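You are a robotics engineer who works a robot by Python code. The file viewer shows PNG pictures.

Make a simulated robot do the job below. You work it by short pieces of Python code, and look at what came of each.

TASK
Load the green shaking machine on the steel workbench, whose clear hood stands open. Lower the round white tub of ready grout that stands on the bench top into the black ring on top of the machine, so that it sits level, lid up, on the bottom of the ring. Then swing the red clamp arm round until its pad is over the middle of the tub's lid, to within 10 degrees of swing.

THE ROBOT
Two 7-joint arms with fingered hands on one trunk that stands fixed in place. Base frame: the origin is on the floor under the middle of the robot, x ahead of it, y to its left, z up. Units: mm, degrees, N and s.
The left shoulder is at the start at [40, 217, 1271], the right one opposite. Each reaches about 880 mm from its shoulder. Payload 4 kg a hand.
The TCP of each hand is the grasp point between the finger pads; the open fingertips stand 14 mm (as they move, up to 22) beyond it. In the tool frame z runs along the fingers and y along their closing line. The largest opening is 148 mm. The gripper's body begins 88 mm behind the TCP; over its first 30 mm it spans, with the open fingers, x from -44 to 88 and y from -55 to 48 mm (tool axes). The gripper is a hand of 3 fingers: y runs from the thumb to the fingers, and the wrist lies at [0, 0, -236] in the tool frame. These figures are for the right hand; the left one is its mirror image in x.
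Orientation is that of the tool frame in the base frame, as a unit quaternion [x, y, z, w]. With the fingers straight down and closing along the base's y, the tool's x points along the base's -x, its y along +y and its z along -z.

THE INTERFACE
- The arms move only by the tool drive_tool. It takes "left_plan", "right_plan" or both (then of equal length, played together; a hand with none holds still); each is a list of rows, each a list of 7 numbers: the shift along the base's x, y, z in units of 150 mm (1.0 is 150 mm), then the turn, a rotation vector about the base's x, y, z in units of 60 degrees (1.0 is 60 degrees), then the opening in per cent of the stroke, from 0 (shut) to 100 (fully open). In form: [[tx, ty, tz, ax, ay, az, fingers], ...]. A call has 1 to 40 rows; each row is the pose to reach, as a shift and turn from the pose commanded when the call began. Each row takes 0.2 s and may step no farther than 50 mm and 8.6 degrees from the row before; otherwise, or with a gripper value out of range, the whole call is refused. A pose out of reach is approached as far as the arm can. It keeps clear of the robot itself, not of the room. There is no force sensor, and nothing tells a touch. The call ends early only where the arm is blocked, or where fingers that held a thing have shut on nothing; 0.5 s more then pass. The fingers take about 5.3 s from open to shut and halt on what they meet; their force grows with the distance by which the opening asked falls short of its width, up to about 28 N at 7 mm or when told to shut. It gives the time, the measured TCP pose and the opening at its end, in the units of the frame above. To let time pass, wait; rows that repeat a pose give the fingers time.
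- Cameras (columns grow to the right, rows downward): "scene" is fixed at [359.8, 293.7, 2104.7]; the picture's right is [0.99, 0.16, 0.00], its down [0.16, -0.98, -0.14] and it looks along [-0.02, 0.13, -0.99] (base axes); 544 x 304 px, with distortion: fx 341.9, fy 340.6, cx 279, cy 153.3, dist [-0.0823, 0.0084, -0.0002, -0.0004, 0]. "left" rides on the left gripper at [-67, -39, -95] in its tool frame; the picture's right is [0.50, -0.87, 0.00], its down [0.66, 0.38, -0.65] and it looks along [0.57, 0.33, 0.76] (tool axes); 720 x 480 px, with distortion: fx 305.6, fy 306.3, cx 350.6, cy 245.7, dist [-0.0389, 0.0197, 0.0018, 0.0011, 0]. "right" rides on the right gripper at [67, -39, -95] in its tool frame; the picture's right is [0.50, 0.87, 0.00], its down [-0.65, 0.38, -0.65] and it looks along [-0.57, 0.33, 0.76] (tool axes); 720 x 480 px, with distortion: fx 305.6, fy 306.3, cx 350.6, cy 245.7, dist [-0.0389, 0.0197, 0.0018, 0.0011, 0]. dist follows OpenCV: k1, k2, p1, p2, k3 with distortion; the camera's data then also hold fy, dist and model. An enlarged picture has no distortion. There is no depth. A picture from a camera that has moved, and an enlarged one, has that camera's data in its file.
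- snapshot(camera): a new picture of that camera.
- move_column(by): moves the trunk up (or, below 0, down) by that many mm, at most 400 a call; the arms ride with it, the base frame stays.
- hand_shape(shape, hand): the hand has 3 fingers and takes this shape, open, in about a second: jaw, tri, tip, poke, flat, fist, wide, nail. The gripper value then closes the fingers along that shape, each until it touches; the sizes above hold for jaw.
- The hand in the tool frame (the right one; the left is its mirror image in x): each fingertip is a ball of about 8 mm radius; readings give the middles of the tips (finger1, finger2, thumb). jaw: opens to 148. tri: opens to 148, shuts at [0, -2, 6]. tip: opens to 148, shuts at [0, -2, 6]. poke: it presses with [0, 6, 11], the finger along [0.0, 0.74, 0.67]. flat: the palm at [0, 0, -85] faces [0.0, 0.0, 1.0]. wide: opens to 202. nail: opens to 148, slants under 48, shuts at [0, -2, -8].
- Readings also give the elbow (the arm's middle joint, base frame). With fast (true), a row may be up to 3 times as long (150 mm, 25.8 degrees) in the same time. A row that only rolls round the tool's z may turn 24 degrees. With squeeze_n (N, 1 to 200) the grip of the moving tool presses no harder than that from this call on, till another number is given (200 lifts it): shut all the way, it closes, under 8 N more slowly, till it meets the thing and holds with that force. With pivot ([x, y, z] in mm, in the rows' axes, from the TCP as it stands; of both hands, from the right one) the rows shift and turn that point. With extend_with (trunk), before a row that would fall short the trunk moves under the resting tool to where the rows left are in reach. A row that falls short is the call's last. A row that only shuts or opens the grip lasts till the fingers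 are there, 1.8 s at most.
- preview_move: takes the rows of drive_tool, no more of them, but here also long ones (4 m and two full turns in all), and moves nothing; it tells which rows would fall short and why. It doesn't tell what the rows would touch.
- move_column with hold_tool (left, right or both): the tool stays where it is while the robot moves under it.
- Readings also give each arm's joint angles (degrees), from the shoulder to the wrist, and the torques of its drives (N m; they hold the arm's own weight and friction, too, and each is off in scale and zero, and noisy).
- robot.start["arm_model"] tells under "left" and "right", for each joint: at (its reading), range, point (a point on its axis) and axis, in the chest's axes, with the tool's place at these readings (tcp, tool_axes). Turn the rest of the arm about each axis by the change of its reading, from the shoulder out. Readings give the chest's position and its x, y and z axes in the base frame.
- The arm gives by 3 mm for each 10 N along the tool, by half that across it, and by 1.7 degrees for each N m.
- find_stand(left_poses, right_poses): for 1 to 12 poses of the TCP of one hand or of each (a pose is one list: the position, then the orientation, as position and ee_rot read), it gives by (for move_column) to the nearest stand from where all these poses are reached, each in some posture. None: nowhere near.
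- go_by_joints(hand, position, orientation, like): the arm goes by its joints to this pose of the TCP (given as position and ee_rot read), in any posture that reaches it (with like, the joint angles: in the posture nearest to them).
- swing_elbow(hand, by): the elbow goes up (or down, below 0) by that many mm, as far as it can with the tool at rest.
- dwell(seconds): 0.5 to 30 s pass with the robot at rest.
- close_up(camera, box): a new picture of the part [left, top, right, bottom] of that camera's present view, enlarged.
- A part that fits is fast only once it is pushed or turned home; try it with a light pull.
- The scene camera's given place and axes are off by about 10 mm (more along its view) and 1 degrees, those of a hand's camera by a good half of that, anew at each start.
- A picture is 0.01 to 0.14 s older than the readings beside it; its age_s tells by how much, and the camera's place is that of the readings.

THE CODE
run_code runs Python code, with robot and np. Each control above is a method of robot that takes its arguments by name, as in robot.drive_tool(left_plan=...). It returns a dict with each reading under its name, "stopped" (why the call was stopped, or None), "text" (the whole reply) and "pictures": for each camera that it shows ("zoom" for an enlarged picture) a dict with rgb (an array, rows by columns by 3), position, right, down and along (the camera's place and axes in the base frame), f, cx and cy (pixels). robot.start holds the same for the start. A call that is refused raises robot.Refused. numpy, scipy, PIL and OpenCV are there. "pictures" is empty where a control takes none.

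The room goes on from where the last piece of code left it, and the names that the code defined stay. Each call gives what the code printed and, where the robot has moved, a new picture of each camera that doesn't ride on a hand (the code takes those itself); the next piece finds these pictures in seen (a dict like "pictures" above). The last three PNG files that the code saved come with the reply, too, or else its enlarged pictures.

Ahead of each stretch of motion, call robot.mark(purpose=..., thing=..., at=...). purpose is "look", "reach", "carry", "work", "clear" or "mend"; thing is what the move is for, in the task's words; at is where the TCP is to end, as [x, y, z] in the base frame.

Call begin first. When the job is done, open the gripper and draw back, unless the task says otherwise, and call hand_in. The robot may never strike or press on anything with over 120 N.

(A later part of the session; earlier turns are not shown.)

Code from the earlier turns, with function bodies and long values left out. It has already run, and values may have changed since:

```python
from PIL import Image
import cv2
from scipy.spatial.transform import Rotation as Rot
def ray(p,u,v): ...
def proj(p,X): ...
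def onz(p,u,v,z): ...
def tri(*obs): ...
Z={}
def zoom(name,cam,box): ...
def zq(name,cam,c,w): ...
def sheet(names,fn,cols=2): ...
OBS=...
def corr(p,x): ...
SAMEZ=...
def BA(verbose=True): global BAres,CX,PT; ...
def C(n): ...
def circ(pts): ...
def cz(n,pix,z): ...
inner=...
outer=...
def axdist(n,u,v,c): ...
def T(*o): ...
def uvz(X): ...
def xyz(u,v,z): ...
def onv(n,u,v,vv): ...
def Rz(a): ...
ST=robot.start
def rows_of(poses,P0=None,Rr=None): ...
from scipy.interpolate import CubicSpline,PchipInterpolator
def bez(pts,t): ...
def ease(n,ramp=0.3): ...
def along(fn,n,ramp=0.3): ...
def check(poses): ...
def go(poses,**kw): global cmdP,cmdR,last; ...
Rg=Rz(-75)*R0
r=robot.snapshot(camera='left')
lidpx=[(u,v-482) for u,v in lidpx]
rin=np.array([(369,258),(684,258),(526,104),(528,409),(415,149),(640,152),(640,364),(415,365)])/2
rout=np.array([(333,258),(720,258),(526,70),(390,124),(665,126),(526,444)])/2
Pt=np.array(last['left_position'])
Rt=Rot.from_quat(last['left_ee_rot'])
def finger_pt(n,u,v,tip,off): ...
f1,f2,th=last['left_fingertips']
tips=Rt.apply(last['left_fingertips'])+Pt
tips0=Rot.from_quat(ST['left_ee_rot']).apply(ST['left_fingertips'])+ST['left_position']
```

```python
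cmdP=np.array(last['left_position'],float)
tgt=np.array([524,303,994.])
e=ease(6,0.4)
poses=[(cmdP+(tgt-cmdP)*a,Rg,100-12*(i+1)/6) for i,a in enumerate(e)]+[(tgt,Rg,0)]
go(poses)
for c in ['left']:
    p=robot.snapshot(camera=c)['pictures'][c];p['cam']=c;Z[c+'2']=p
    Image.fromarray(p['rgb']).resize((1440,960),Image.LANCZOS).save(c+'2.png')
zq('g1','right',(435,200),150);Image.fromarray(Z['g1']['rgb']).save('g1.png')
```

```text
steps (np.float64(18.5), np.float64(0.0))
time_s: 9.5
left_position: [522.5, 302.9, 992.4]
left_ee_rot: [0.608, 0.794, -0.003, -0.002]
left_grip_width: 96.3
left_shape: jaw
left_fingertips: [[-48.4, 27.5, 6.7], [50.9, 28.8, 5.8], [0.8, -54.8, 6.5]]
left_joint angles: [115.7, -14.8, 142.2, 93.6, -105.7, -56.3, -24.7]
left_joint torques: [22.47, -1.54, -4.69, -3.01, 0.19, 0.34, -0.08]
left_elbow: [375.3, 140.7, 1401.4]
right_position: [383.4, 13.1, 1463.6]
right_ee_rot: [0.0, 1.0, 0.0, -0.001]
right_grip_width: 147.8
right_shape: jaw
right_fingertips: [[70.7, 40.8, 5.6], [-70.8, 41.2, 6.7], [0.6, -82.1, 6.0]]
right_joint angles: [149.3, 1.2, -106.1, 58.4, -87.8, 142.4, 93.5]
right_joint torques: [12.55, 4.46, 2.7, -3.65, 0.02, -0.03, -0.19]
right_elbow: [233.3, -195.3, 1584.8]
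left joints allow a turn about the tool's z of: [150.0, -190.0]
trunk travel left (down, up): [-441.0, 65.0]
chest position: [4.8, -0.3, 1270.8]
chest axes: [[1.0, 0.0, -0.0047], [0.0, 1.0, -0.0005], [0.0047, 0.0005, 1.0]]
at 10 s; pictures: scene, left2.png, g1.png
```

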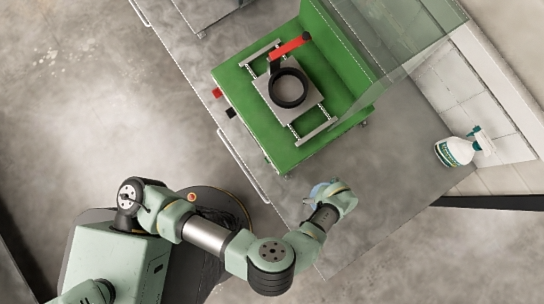

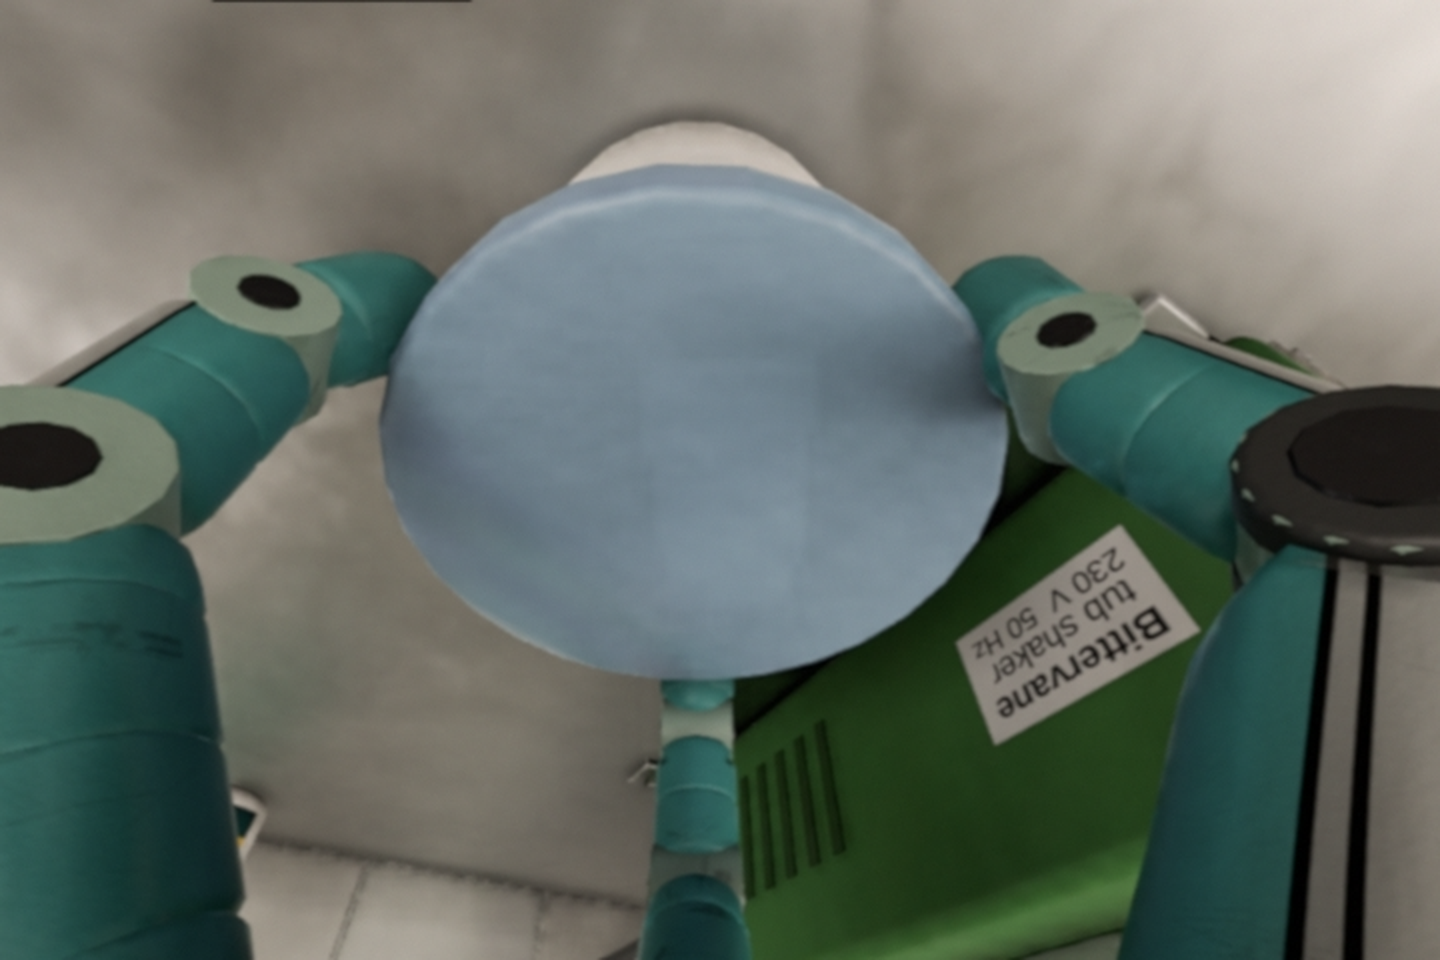

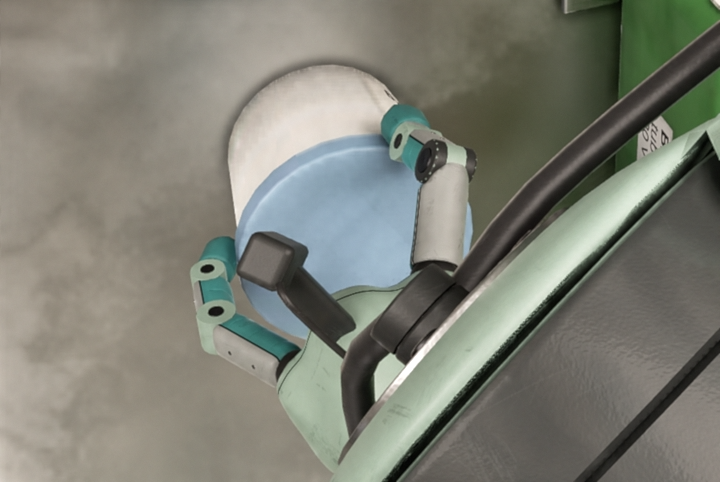

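```python
zq('h0','left',(350,200),440)
def lid_edge(p,seed=None):
    im=cv2.GaussianBlur(p['rgb'].astype(float),(0,0),1)
    m=((im[...,2]-im[...,0]>14)&(im[...,2]-im[...,1]>7)&(im[...,0]>45)).astype(np.uint8)
    m=cv2.morphologyEx(m,cv2.MORPH_OPEN,np.ones((7,7),np.uint8))
    cs,_=cv2.findContours(m,cv2.RETR_EXTERNAL,cv2.CHAIN_APPROX_NONE);c=max(cs,key=cv2.contourArea)[:,0]
    return c,cv2.fitEllipse(c)
print(lid_edge(Z['h0'])[1])
Image.fromarray(Z['h0']['rgb']).resize((1440,964),Image.BICUBIC).save('A.png')
zq('h0l','left',(540,317),190);Image.fromarray(Z['h0l']['rgb']).save('B.png')
Pg=np.array(last['left_position']);Rgm=Rot.from_quat(last['left_ee_rot'])
print('tips circle',circ(last['left_fingertips']))
ct=circ(last['left_fingertips'])[0];print(Pg+Rgm.apply([*ct,0]))
ring=np.array([342.4,617.8,1059.5]);print(uvz(ring),uvz(Pg))
```

```text
((352.5684814453125, 261.4301452636719), (408.8069763183594, 484.46966552734375), 97.785400390625)
tips circle (array([1.6, 1.5]), np.float64(56.3), np.float64(0.0))
[523.53087831 304.83575736 992.3884521 ]
[ 679.   194.5 1059.5] [ 583.6 -155.4  992.4]
at 10 s; pictures: A.png, B.png
```

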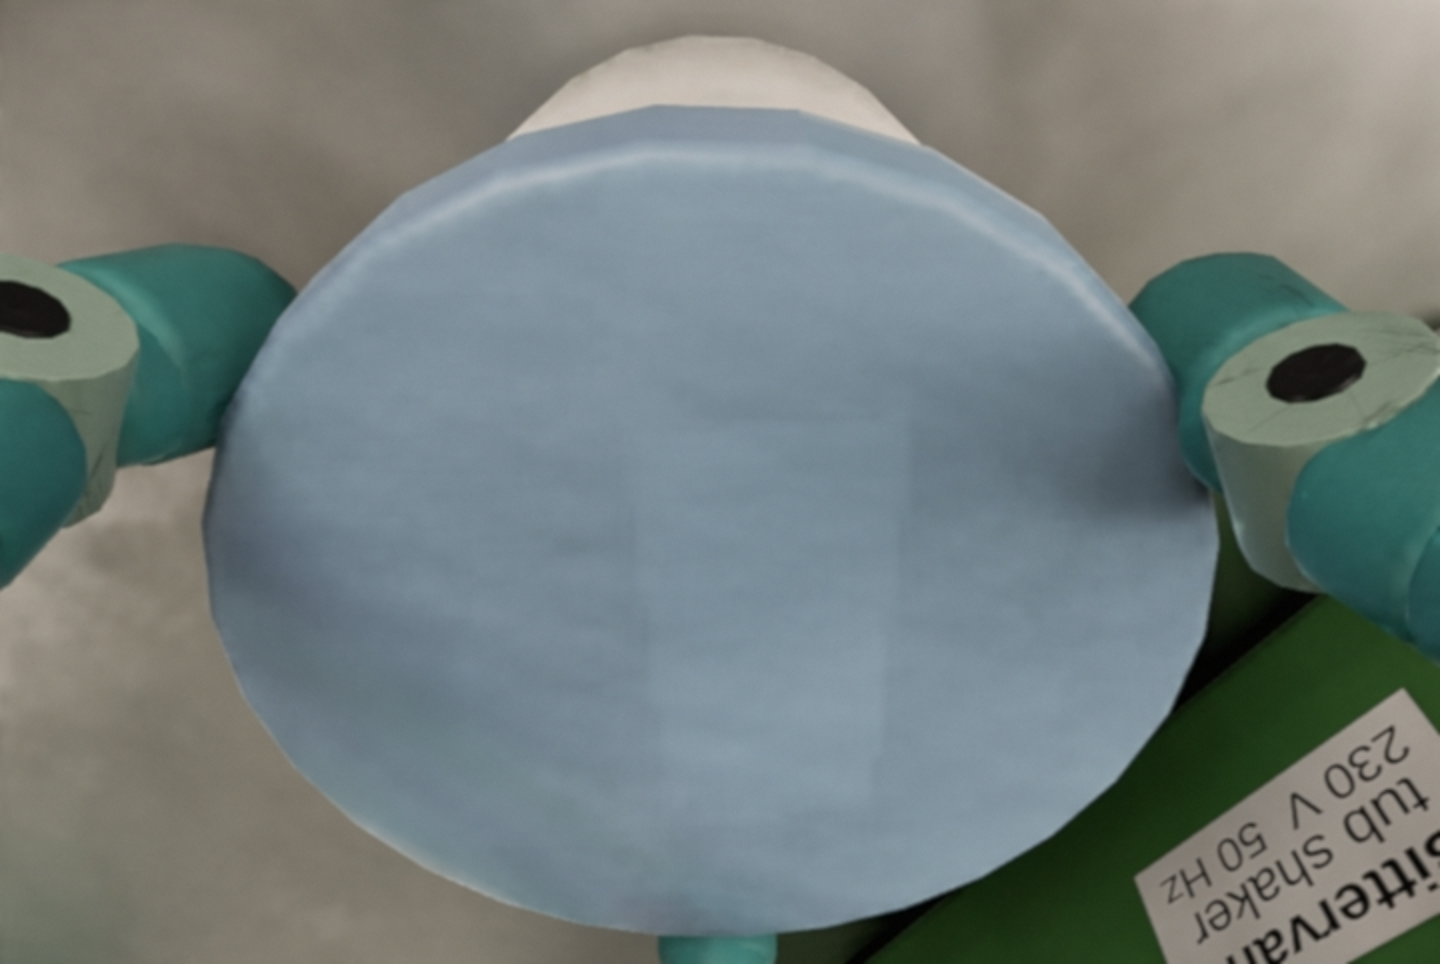

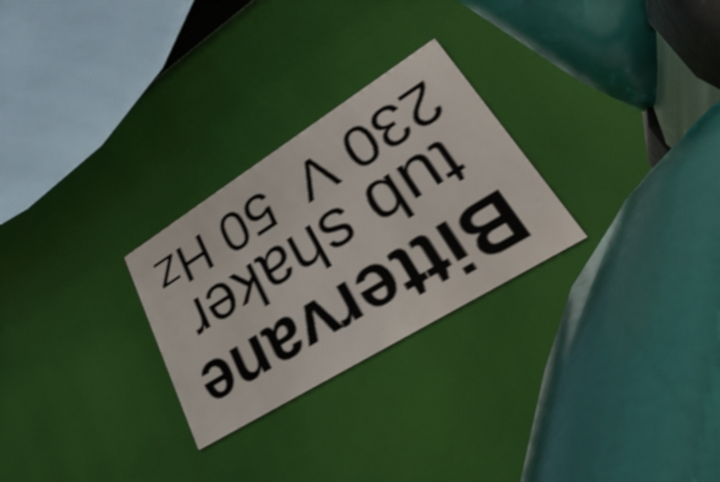

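```python
for k,uv in dict(lab1=(434,39),lab2=(587,237),lab3=(199,450),lab4=(124,258)).items(): OBS[k].append(('h0l',*uv))
cmdP=Pg.copy()
hov=np.array([341.4,616,1207.])
def spl(W):
    W=np.array(W,float);s=np.r_[0,np.cumsum(np.linalg.norm(np.diff(W,axis=0),axis=1))];return CubicSpline(s/s[-1],W,bc_type='natural')
sp=spl([Pg,Pg+[-1,0,70],xyz(565,-130,1160),xyz(533,-10,1215),xyz(585,130,1222),hov])
pts,e=along(sp,24,0.25)
print([uvz(p).tolist() for p in pts])
poses=[(p,Rg,0) for p in pts]
pv=robot.preview_move(left_plan=rows_of(poses));print(pv['text'])
if 'every row is in reach' in pv['text']:
    robot.mark(purpose='carry',thing='round white tub of ready grout, into the black ring',at=[341.4,616,1144])
    go(poses)
    p=robot.snapshot(camera='left')['pictures']['left'];p['cam']='left';Z['left3']=p
    Image.fromarray(p['rgb']).resize((1440,960),Image.LANCZOS).save('left3.png')
    zq('h1','left',(350,200),440);print(lid_edge(Z['h1'])[1])
    zq('g2','right',(640,260),200);Image.fromarray(Z['g2']['rgb']).save('g2.png')
```

```text
[[583.7, -155.5, 996.3], [583.8, -155.6, 1007.6], [584.0, -155.6, 1025.5], [583.6, -155.3, 1049.0], [581.8, -153.9, 1076.1], [578.3, -150.5, 1105.0], [572.9, -143.5, 1133.1], [565.5, -130.9, 1158.7], [556.4, -111.5, 1178.9], [547.4, -87.5, 1193.4], [539.9, -60.8, 1203.6], [534.7, -32.7, 1210.8], [533.0, -3.7, 1216.0], [535.3, 25.4, 1219.9], [541.9, 54.1, 1222.4], [552.5, 81.6, 1223.7], [567.0, 107.3, 1223.5], [585.3, 130.4, 1222.0], [606.8, 150.0, 1219.1], [628.8, 165.8, 1215.6], [648.5, 178.0, 1212.2], [663.9, 186.7, 1209.4], [673.7, 192.1, 1207.6], [677.0, 194.0, 1207.0]]
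every row is in reach
left fingertips at the last pose, as now bent (base frame): [[381.0, 578.0, 1201.0], [357.0, 674.0, 1201.0], [289.0, 603.0, 1201.0]]
steps (np.float64(29.5), np.float64(0.0))
time_s: 15.8
left_position: [340.9, 616.9, 1207.6]
left_ee_rot: [0.608, 0.794, -0.002, 0.001]
left_grip_width: 96.4
left_shape: jaw
left_fingertips: [[-48.4, 27.5, 6.7], [51.2, 27.6, 5.8], [-0.4, -55.9, 5.7]]
left_joint angles: [143.6, 19.1, 116.2, 82.9, -130.6, -78.5, -37.0]
left_joint torques: [15.35, -11.06, -3.37, -6.63, 0.09, 0.16, -0.12]
left_elbow: [252.7, 360.9, 1533.6]
right_position: [383.3, 14.8, 1463.2]
right_ee_rot: [0.0, 1.0, -0.001, -0.001]
right_grip_width: 147.8
right_shape: jaw
right_fingertips: [[70.7, 40.8, 5.6], [-70.8, 41.2, 6.7], [0.6, -82.1, 6.0]]
right_joint angles: [149.3, 1.5, -106.3, 58.5, -87.9, 142.5, 93.1]
right_joint torques: [12.62, 4.65, 2.63, -3.89, 0.06, -0.02, -0.16]
right_elbow: [232.6, -198.0, 1582.9]
left joints allow a turn about the tool's z of: [150.0, -220.0]
trunk travel left (down, up): [-441.0, 65.0]
chest position: [5.6, 4.2, 1270.8]
chest axes: [[1.0, 0.0, -0.0043], [0.0, 1.0, -0.0031], [0.0043, 0.0031, 1.0]]
((350.7890625, 264.81121826171875), (397.20733642578125, 485.60601806640625), 99.45472717285156)
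at 16 s; pictures: scene, left3.png, g2.png
```

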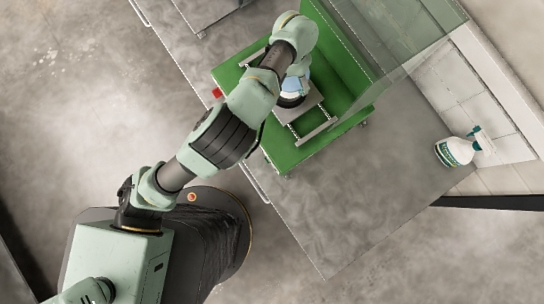

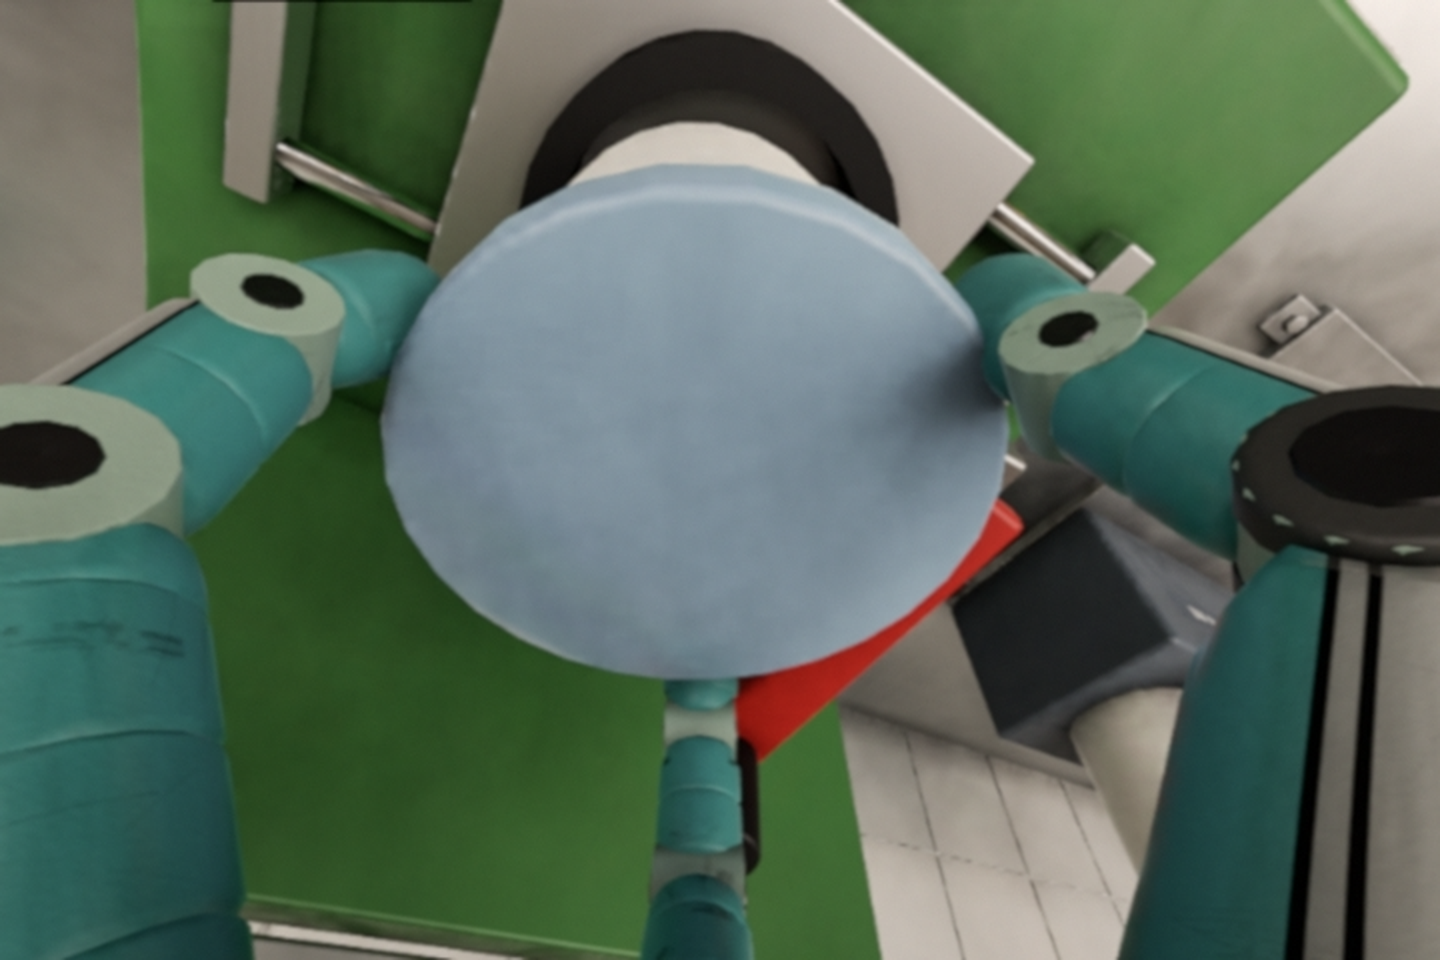

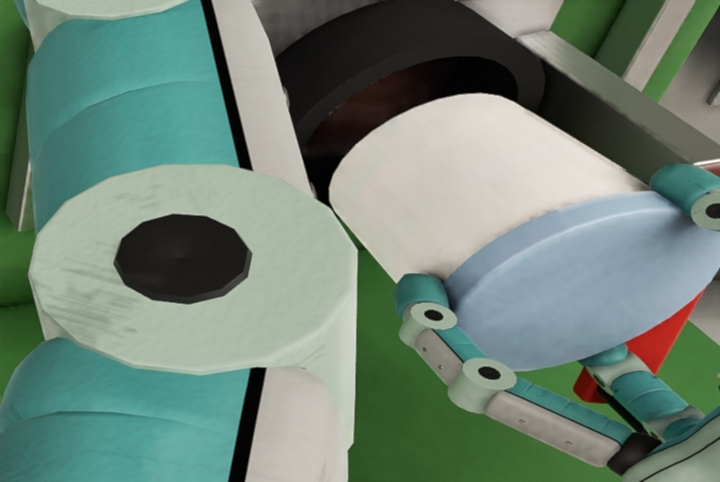

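```python
zq('k1','left',(355,70),220);zq('k2','left',(580,125),200);zq('k3','left',(150,80),140);zq('k4','scene',(292,88),92)
def bright(im,g=0.55): return (255*(im/255.)**g).astype(np.uint8)
Image.fromarray(bright(Z['k1']['rgb'])).resize((1440,964),Image.BICUBIC).save('A.png')
zq('k5','left',(500,255),120)
sheet(['k2','k3','k4','k5'],'B.png')
Image.fromarray(Z['h1']['rgb']).resize((1440,964),Image.BICUBIC).save('C.png')
```

```text
B.png cell 720 482
at 16 s; pictures: A.png, B.png, C.png
```

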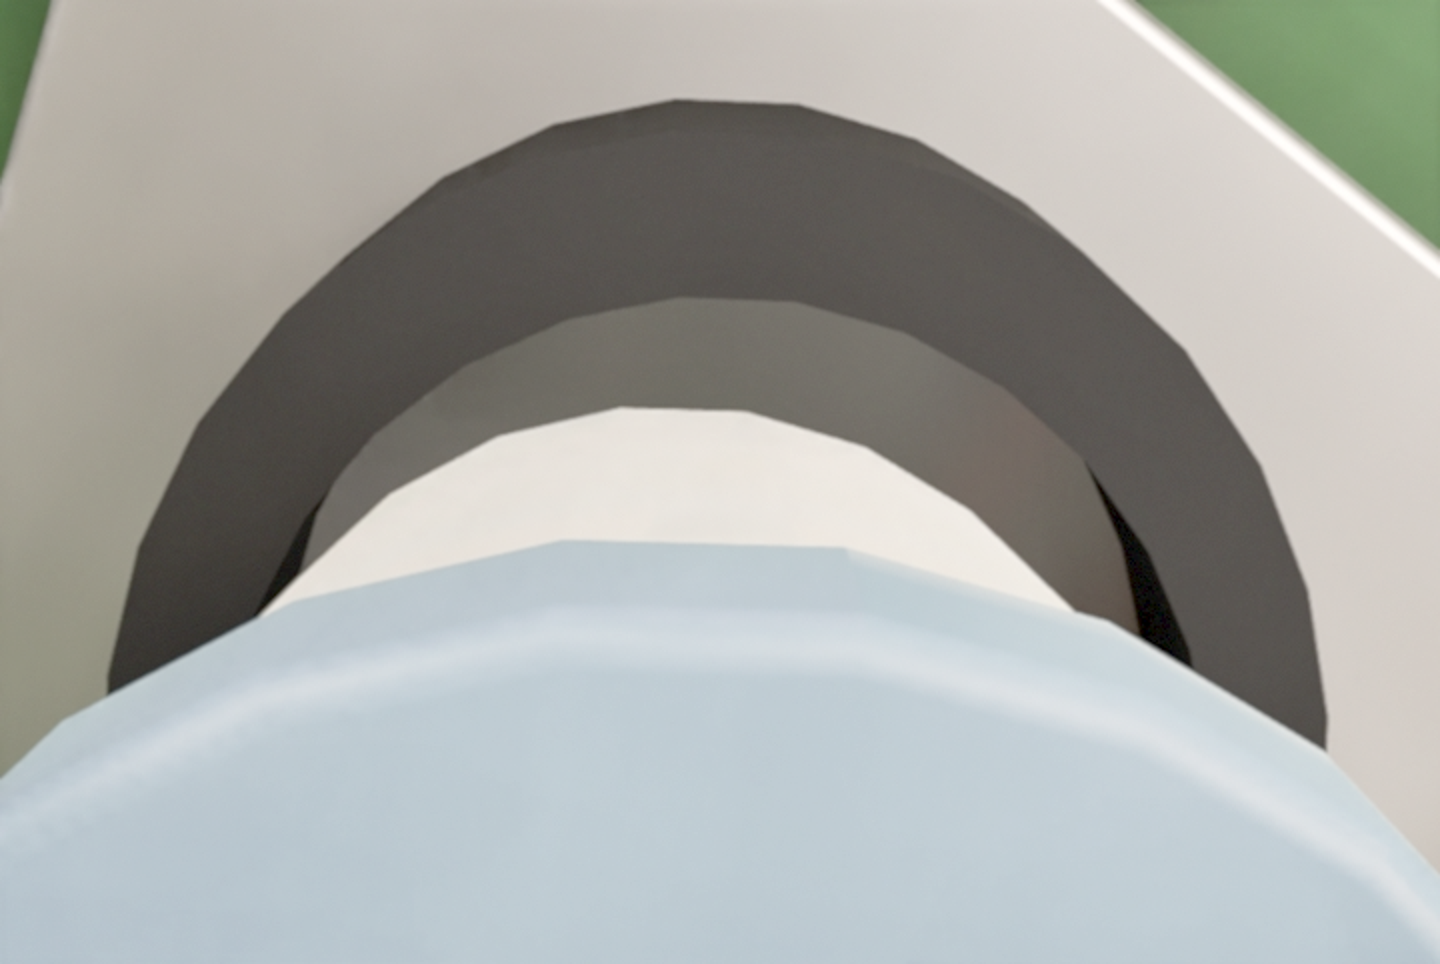

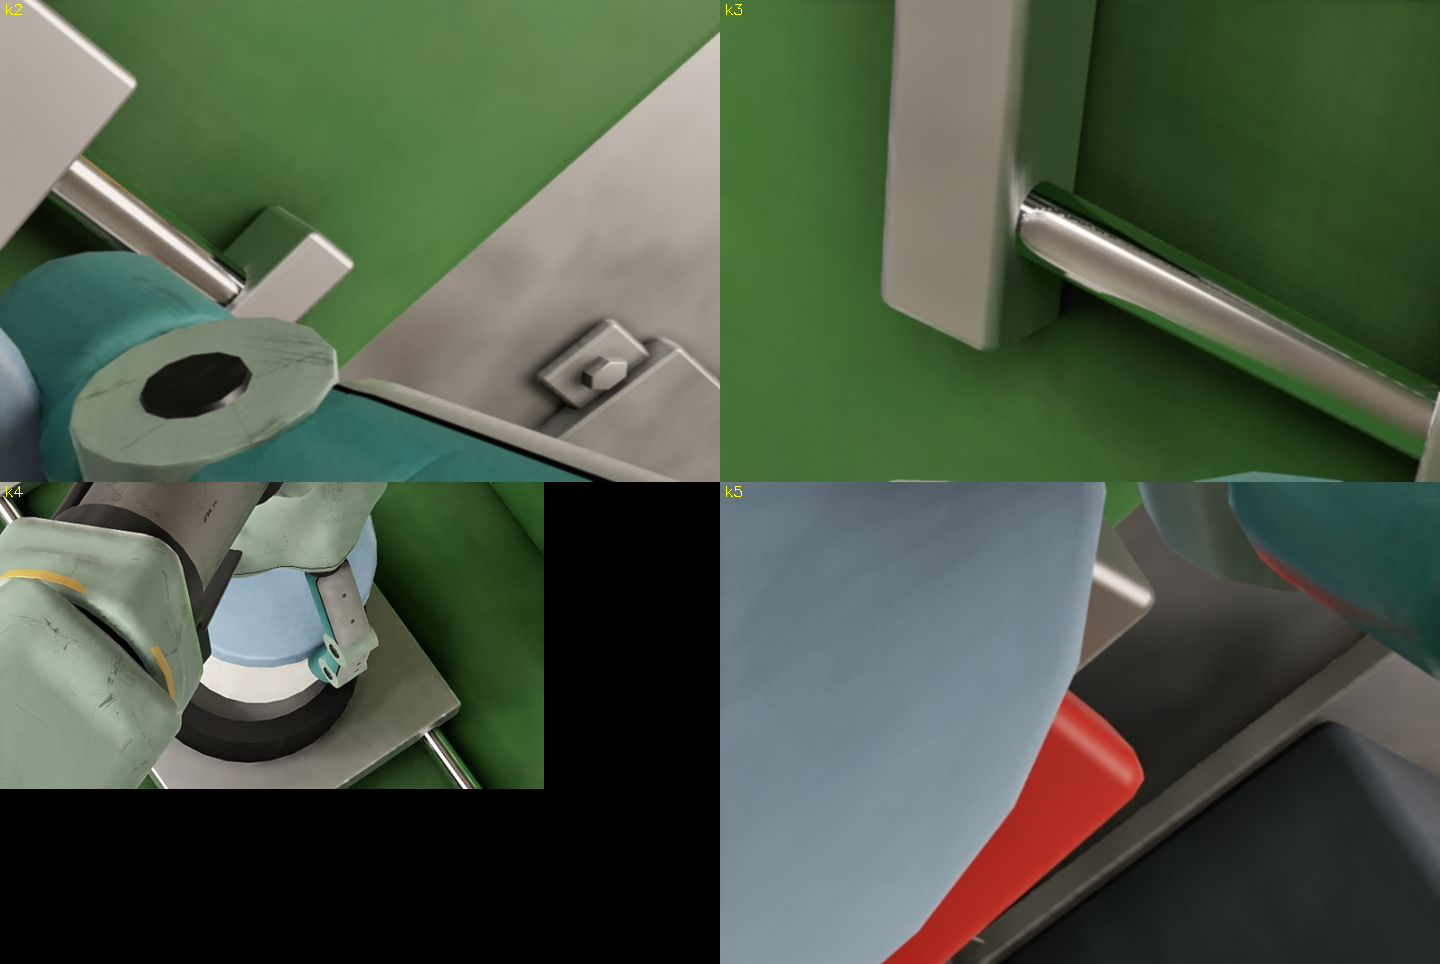

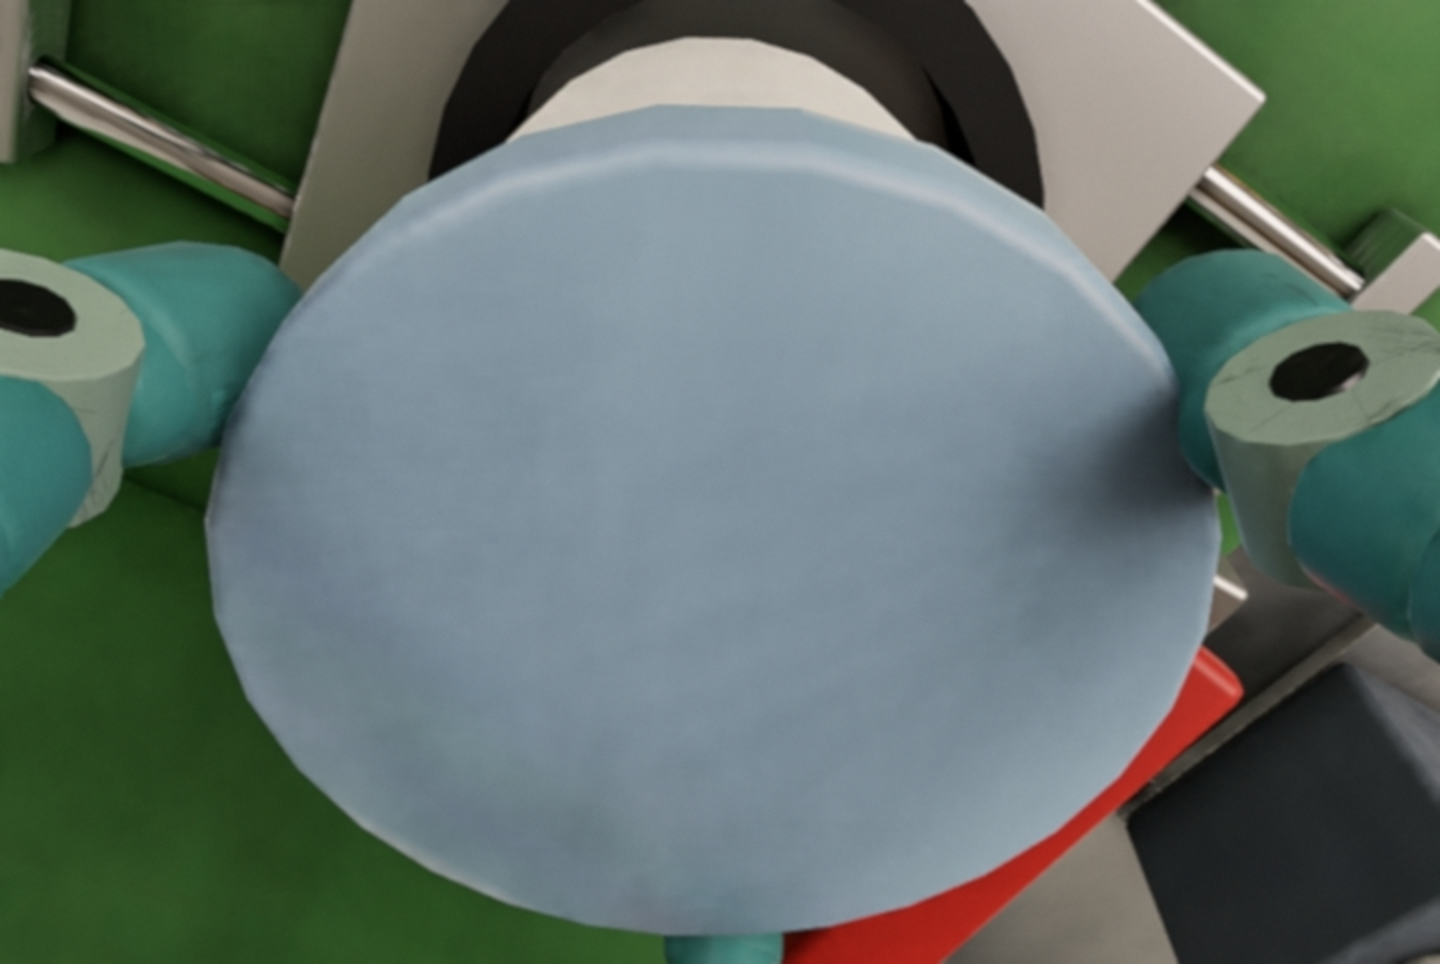

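```python
OBS['plFL'].append(('k2',135,84));OBS['railLF'].append(('k2',352,265));OBS['boltN'].append(('k2',609,373))
OBS['railRB'].append(('k3',884-720,299));OBS['railRBi'].append(('k3',985-720,348));OBS['postF'].append(('k5',1150-720,601-482))
OBS['plBR'].append(('k4',459,704-482))
OBS.pop('lid')
BA()
ri=np.array([(372,436),(461,366),(567,319),(681,297),(796,302),(906,333),(1004,387),(1087,462),(1150,556),(1190,660)])/2
ro=np.array([(108,682),(139,547),(198,423),(284,314),(1186,350),(1260,462),(1307,587),(1327,717)])/2
rb=np.array([(445,177),(555,125),(676,99),(799,105),(917,140)])/2
tb=np.array([(390,494),(497,436),(620,407),(747,411),(868,447),(973,512)])/2
lb=np.array([(65,719),(294,601),(561,541),(845,548),(1109,621),(1325,749)])/2
def side(n,pix,z):
    X=np.array([onz(C(n),u,v,z) for u,v in pix]);return np.linalg.norm(np.diff(X,axis=0),axis=1).round(1)
for z in (1096,1099,1102): print(z,'in',cz('k1',ri,z),'out',cz('k1',ro,z),'scene',cz('m5',rin,z),cz('m5',rout,z))
print('ring base',cz('k1',rb,PT['plFL'][2]))
for z in (1119,1123,1127): print(z,'tub foot',cz('k1',tb,z),side('k1',tb,z))
for z in (1206,1208,1210,1212): print(z,'lid low',cz('k1',lb,z))
print('tips',np.array(last['left_position'])+Rot.from_quat(last['left_ee_rot']).apply([*circ(last['left_fingertips'])[0],0]))
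tb0=np.array([(212,195),(222,155),(250,120),(290,98),(325,92),(360,98),(385,113)])
for z in (906,908,910,912): print(z,cz('r_tub',tb0,z))
for z in (992,994,996): print(z,cz('r_tub',[(219,300),(225,262),(246,228),(290,190),(330,175),(372,170),(410,175),(437,186)],z))
for z in (1001,1003,1005): print(z,cz('m3',lidpx,z))
```

```text
knob [ 365.6  725.8 1236.8] [[-0.2, 0.2], [0.0, -0.3], [0.3, 0.4]]
plFL [ 222.7  627.4 1058.5] [[-0.3, -0.4], [-1.4, -0.2], [0.1, -0.6], [0.1, -0.2]]
plBL [ 333.3  738.2 1058.8] [[-0.8, -0.1], [0.2, -0.8]]
plBR [ 458.4  612.8 1058.3] [[-0.4, 0.2], [0.9, 0.1], [-0.6, 0.5], [0.0, -0.5], [0.7, -0.8]]
railLF [ 167.7  682.7 1049.1] [[-0.3, -0.2], [-1.5, -0.3], [0.4, -0.2]]
railLB [ 279.5  793.9 1049.7] [[0.2, -0.7], [0.6, -0.9]]
railRB [ 513.4  557.6 1049.1] [[-0.4, 1.8], [0.9, 0.2], [-1.2, 1.4], [0.3, 0.2], [-0.1, 0.7]]
railRBi [ 503.3  567.2 1049.7] [[-0.7, 1.3], [0.9, -0.7], [0.2, 0.7]]
boltFR [389.4 358.5 915.5] [[-0.4, -0.5], [0.1, 0.3], [0.4, -0.0], [0.4, 0.2]]
boltBR [630.3 597.3 916.2] [[0.1, -1.0], [-0.2, 3.7], [0.7, -1.9]]
boltN [-17.5 824.4 915.7] [[0.1, 1.2], [-0.0, -0.2], [0.2, 0.5]]
screw1 [-121.3  213.3  259. ] [[-0.1, -0.4], [0.2, -0.2]]
screw2 [  1.3 245.6 258.4] [[-0.1, -0.3], [0.1, -0.1]]
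bench [582.   25.9 903.4] [[-0.1, 0.2], [0.1, 0.1]]
benchB [1072.2  510.4  903.4] [[-0.1, -0.4], [-0.3, -0.0]]
trig [ 907.9  564.9 1103.5] [[0.4, 0.4], [0.5, -0.3]]
postF [ 265.5  669.6 1168.2] [[0.2, 0.5], [-0.1, -0.5], [0.2, 0.2]]
postFi [ 276.8  658.1 1168.4] [[-1.1, -0.3], [-0.1, -0.0], [-0.3, 0.0]]
railRF [ 402.   446.6 1049.3] [[-0.4, 0.3], [0.8, 0.2], [1.2, 0.6]]
railRFi [ 391.8  456.5 1049.4] [[1.0, -0.9], [0.5, -0.0]]
lab1 [410.  395.6 944.6] [[-3.8, 0.6], [-0.3, -1.1], [0.1, -1.8], [1.6, 0.2]]
lab2 [410.3 394.8 985.3] [[-5.0, -1.6], [-0.4, 0.8], [0.3, -0.5], [-3.4, 0.9], [2.5, 0.2]]
lab3 [459.9 445.7 984.6] [[-2.8, -0.5], [1.5, 1.2], [1.7, -0.1]]
lab4 [460.1 445.4 944.4] [[-2.7, 0.4], [0.2, -1.5], [1.4, -0.0]]
[[  0.22  11.56  -4.54  -0.58   0.46  -0.99]
 [  1.42   1.29   8.6   -0.12  -0.19   0.16]
 [  0.68  -3.96 -12.62  -0.1    0.11  -0.14]] 34.59354433027673
{'knob': [0.5, 1.4, 3.9], 'plFL': [0.5, 0.6, 3.8]}
1096 in (array([340.8, 621. ]), np.float64(50.7), np.float64(0.06)) out (array([340.7, 621.2]), np.float64(62.3), np.float64(0.02)) scene (array([340.4, 621.3]), np.float64(50.4), np.float64(0.13)) (array([340.4, 621.5]), np.float64(61.8), np.float64(0.11))
1099 in (array([340.5, 619.9]), np.float64(49.9), np.float64(0.06)) out (array([340.4, 620.1]), np.float64(61.4), np.float64(0.02)) scene (array([340.4, 620.3]), np.float64(50.2), np.float64(0.13)) (array([340.5, 620.5]), np.float64(61.6), np.float64(0.11))
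1102 in (array([340.2, 618.9]), np.float64(49.2), np.float64(0.06)) out (array([340.2, 619. ]), np.float64(60.5), np.float64(0.02)) scene (array([340.5, 619.3]), np.float64(50.1), np.float64(0.13)) (array([340.6, 619.5]), np.float64(61.4), np.float64(0.11))
ring base (array([340.4, 620.1]), np.float64(61.3), np.float64(0.02))
1119 tub foot (array([344.2, 618.3]), np.float64(44.4), np.float64(0.01)) [ 9.9 10.1 10.1 10.1 10. ]
1123 tub foot (array([343.7, 616.7]), np.float64(43.4), np.float64(0.01)) [9.7 9.9 9.9 9.9 9.8]
1127 tub foot (array([343.2, 615.2]), np.float64(42.4), np.float64(0.01)) [9.4 9.7 9.6 9.6 9.6]
1206 lid low (array([343.1, 619. ]), np.float64(54.0), np.float64(0.02))
1208 lid low (array([342.7, 617.5]), np.float64(52.8), np.float64(0.02))
1210 lid low (array([342.3, 615.9]), np.float64(51.6), np.float64(0.02))
1212 lid low (array([341.8, 614.4]), np.float64(50.4), np.float64(0.02))
tips [ 341.21073797  618.43407722 1207.59300073]
906 (array([522. , 303.6]), np.float64(43.8), np.float64(0.07))
908 (array([521.3, 302.5]), np.float64(43.7), np.float64(0.07))
910 (array([520.7, 301.5]), np.float64(43.5), np.float64(0.07))
912 (array([520. , 300.5]), np.float64(43.4), np.float64(0.07))
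992 (array([522.4, 303.2]), np.float64(52.6), np.float64(0.25))
994 (array([521.6, 302.1]), np.float64(52.4), np.float64(0.25))
996 (array([520.8, 300.9]), np.float64(52.2), np.float64(0.25))
1001 (array([523.3, 304.8]), np.float64(53.2), np.float64(0.42))
1003 (array([523.1, 304. ]), np.float64(52.5), np.float64(0.42))
1005 (array([522.9, 303.1]), np.float64(51.9), np.float64(0.41))
at 16 s; pictures: none, as the robot has not moved
```

```python
cmdP=np.array(last['left_position'],float);Ph=cmdP.copy()
e=ease(9,0.45)
poses=[(Ph+np.r_[np.array([-2.8,3.0])*min(1,a/0.3),-64.5*a],Rg,0) for a in e]
go(poses)
zq('n1','left',(355,90),270);zq('n2','right',(640,240),200);zq('n3','left',(350,200),440);zq('n4','scene',(292,84),92)
Image.fromarray(bright(Z['n1']['rgb'])).resize((1440,964),Image.BICUBIC).save('A.png')
sheet(['n2','n3','n4'],'B.png')
p=robot.snapshot(camera='left')['pictures']['left'];p['cam']='left';Z['left4']=p
Image.fromarray(p['rgb']).resize((1440,960),Image.LANCZOS).save('left4.png')
```

```text
steps (np.float64(10.6), np.float64(0.0))
time_s: 17.9
left_position: [340.4, 618.6, 1146.7]
left_ee_rot: [0.608, 0.794, -0.001, -0.001]
left_grip_width: 95.8
left_shape: jaw
left_fingertips: [[-48.4, 27.5, 6.7], [51.2, 27.6, 5.8], [-0.4, -55.9, 5.7]]
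left_joint angles: [139.0, 21.6, 118.8, 87.6, -129.9, -68.1, -44.2]
left_joint torques: [12.38, -8.07, -2.5, -3.69, 0.07, -0.25, 0.05]
left_elbow: [267.1, 376.0, 1509.1]
right_position: [383.7, 13.9, 1463.6]
right_ee_rot: [0.0, 1.0, 0.0, -0.001]
right_grip_width: 147.8
right_shape: jaw
right_fingertips: [[70.7, 40.8, 5.6], [-70.8, 41.2, 6.7], [0.6, -82.1, 6.0]]
right_joint angles: [149.3, 1.5, -106.2, 58.5, -87.9, 142.5, 93.2]
right_joint torques: [12.43, 3.49, 2.89, -3.77, -0.04, -0.02, -0.13]
right_elbow: [232.6, -198.0, 1582.9]
left joints allow a turn about the tool's z of: [150.0, -220.0]
trunk travel left (down, up): [-441.0, 65.0]
chest position: [4.1, 2.4, 1270.6]
chest axes: [[1.0, -0.0001, -0.0041], [0.0001, 1.0, -0.0021], [0.0041, 0.0021, 1.0]]
B.png cell 720 482
at 18 s; pictures: scene, A.png, B.png, left4.png
```

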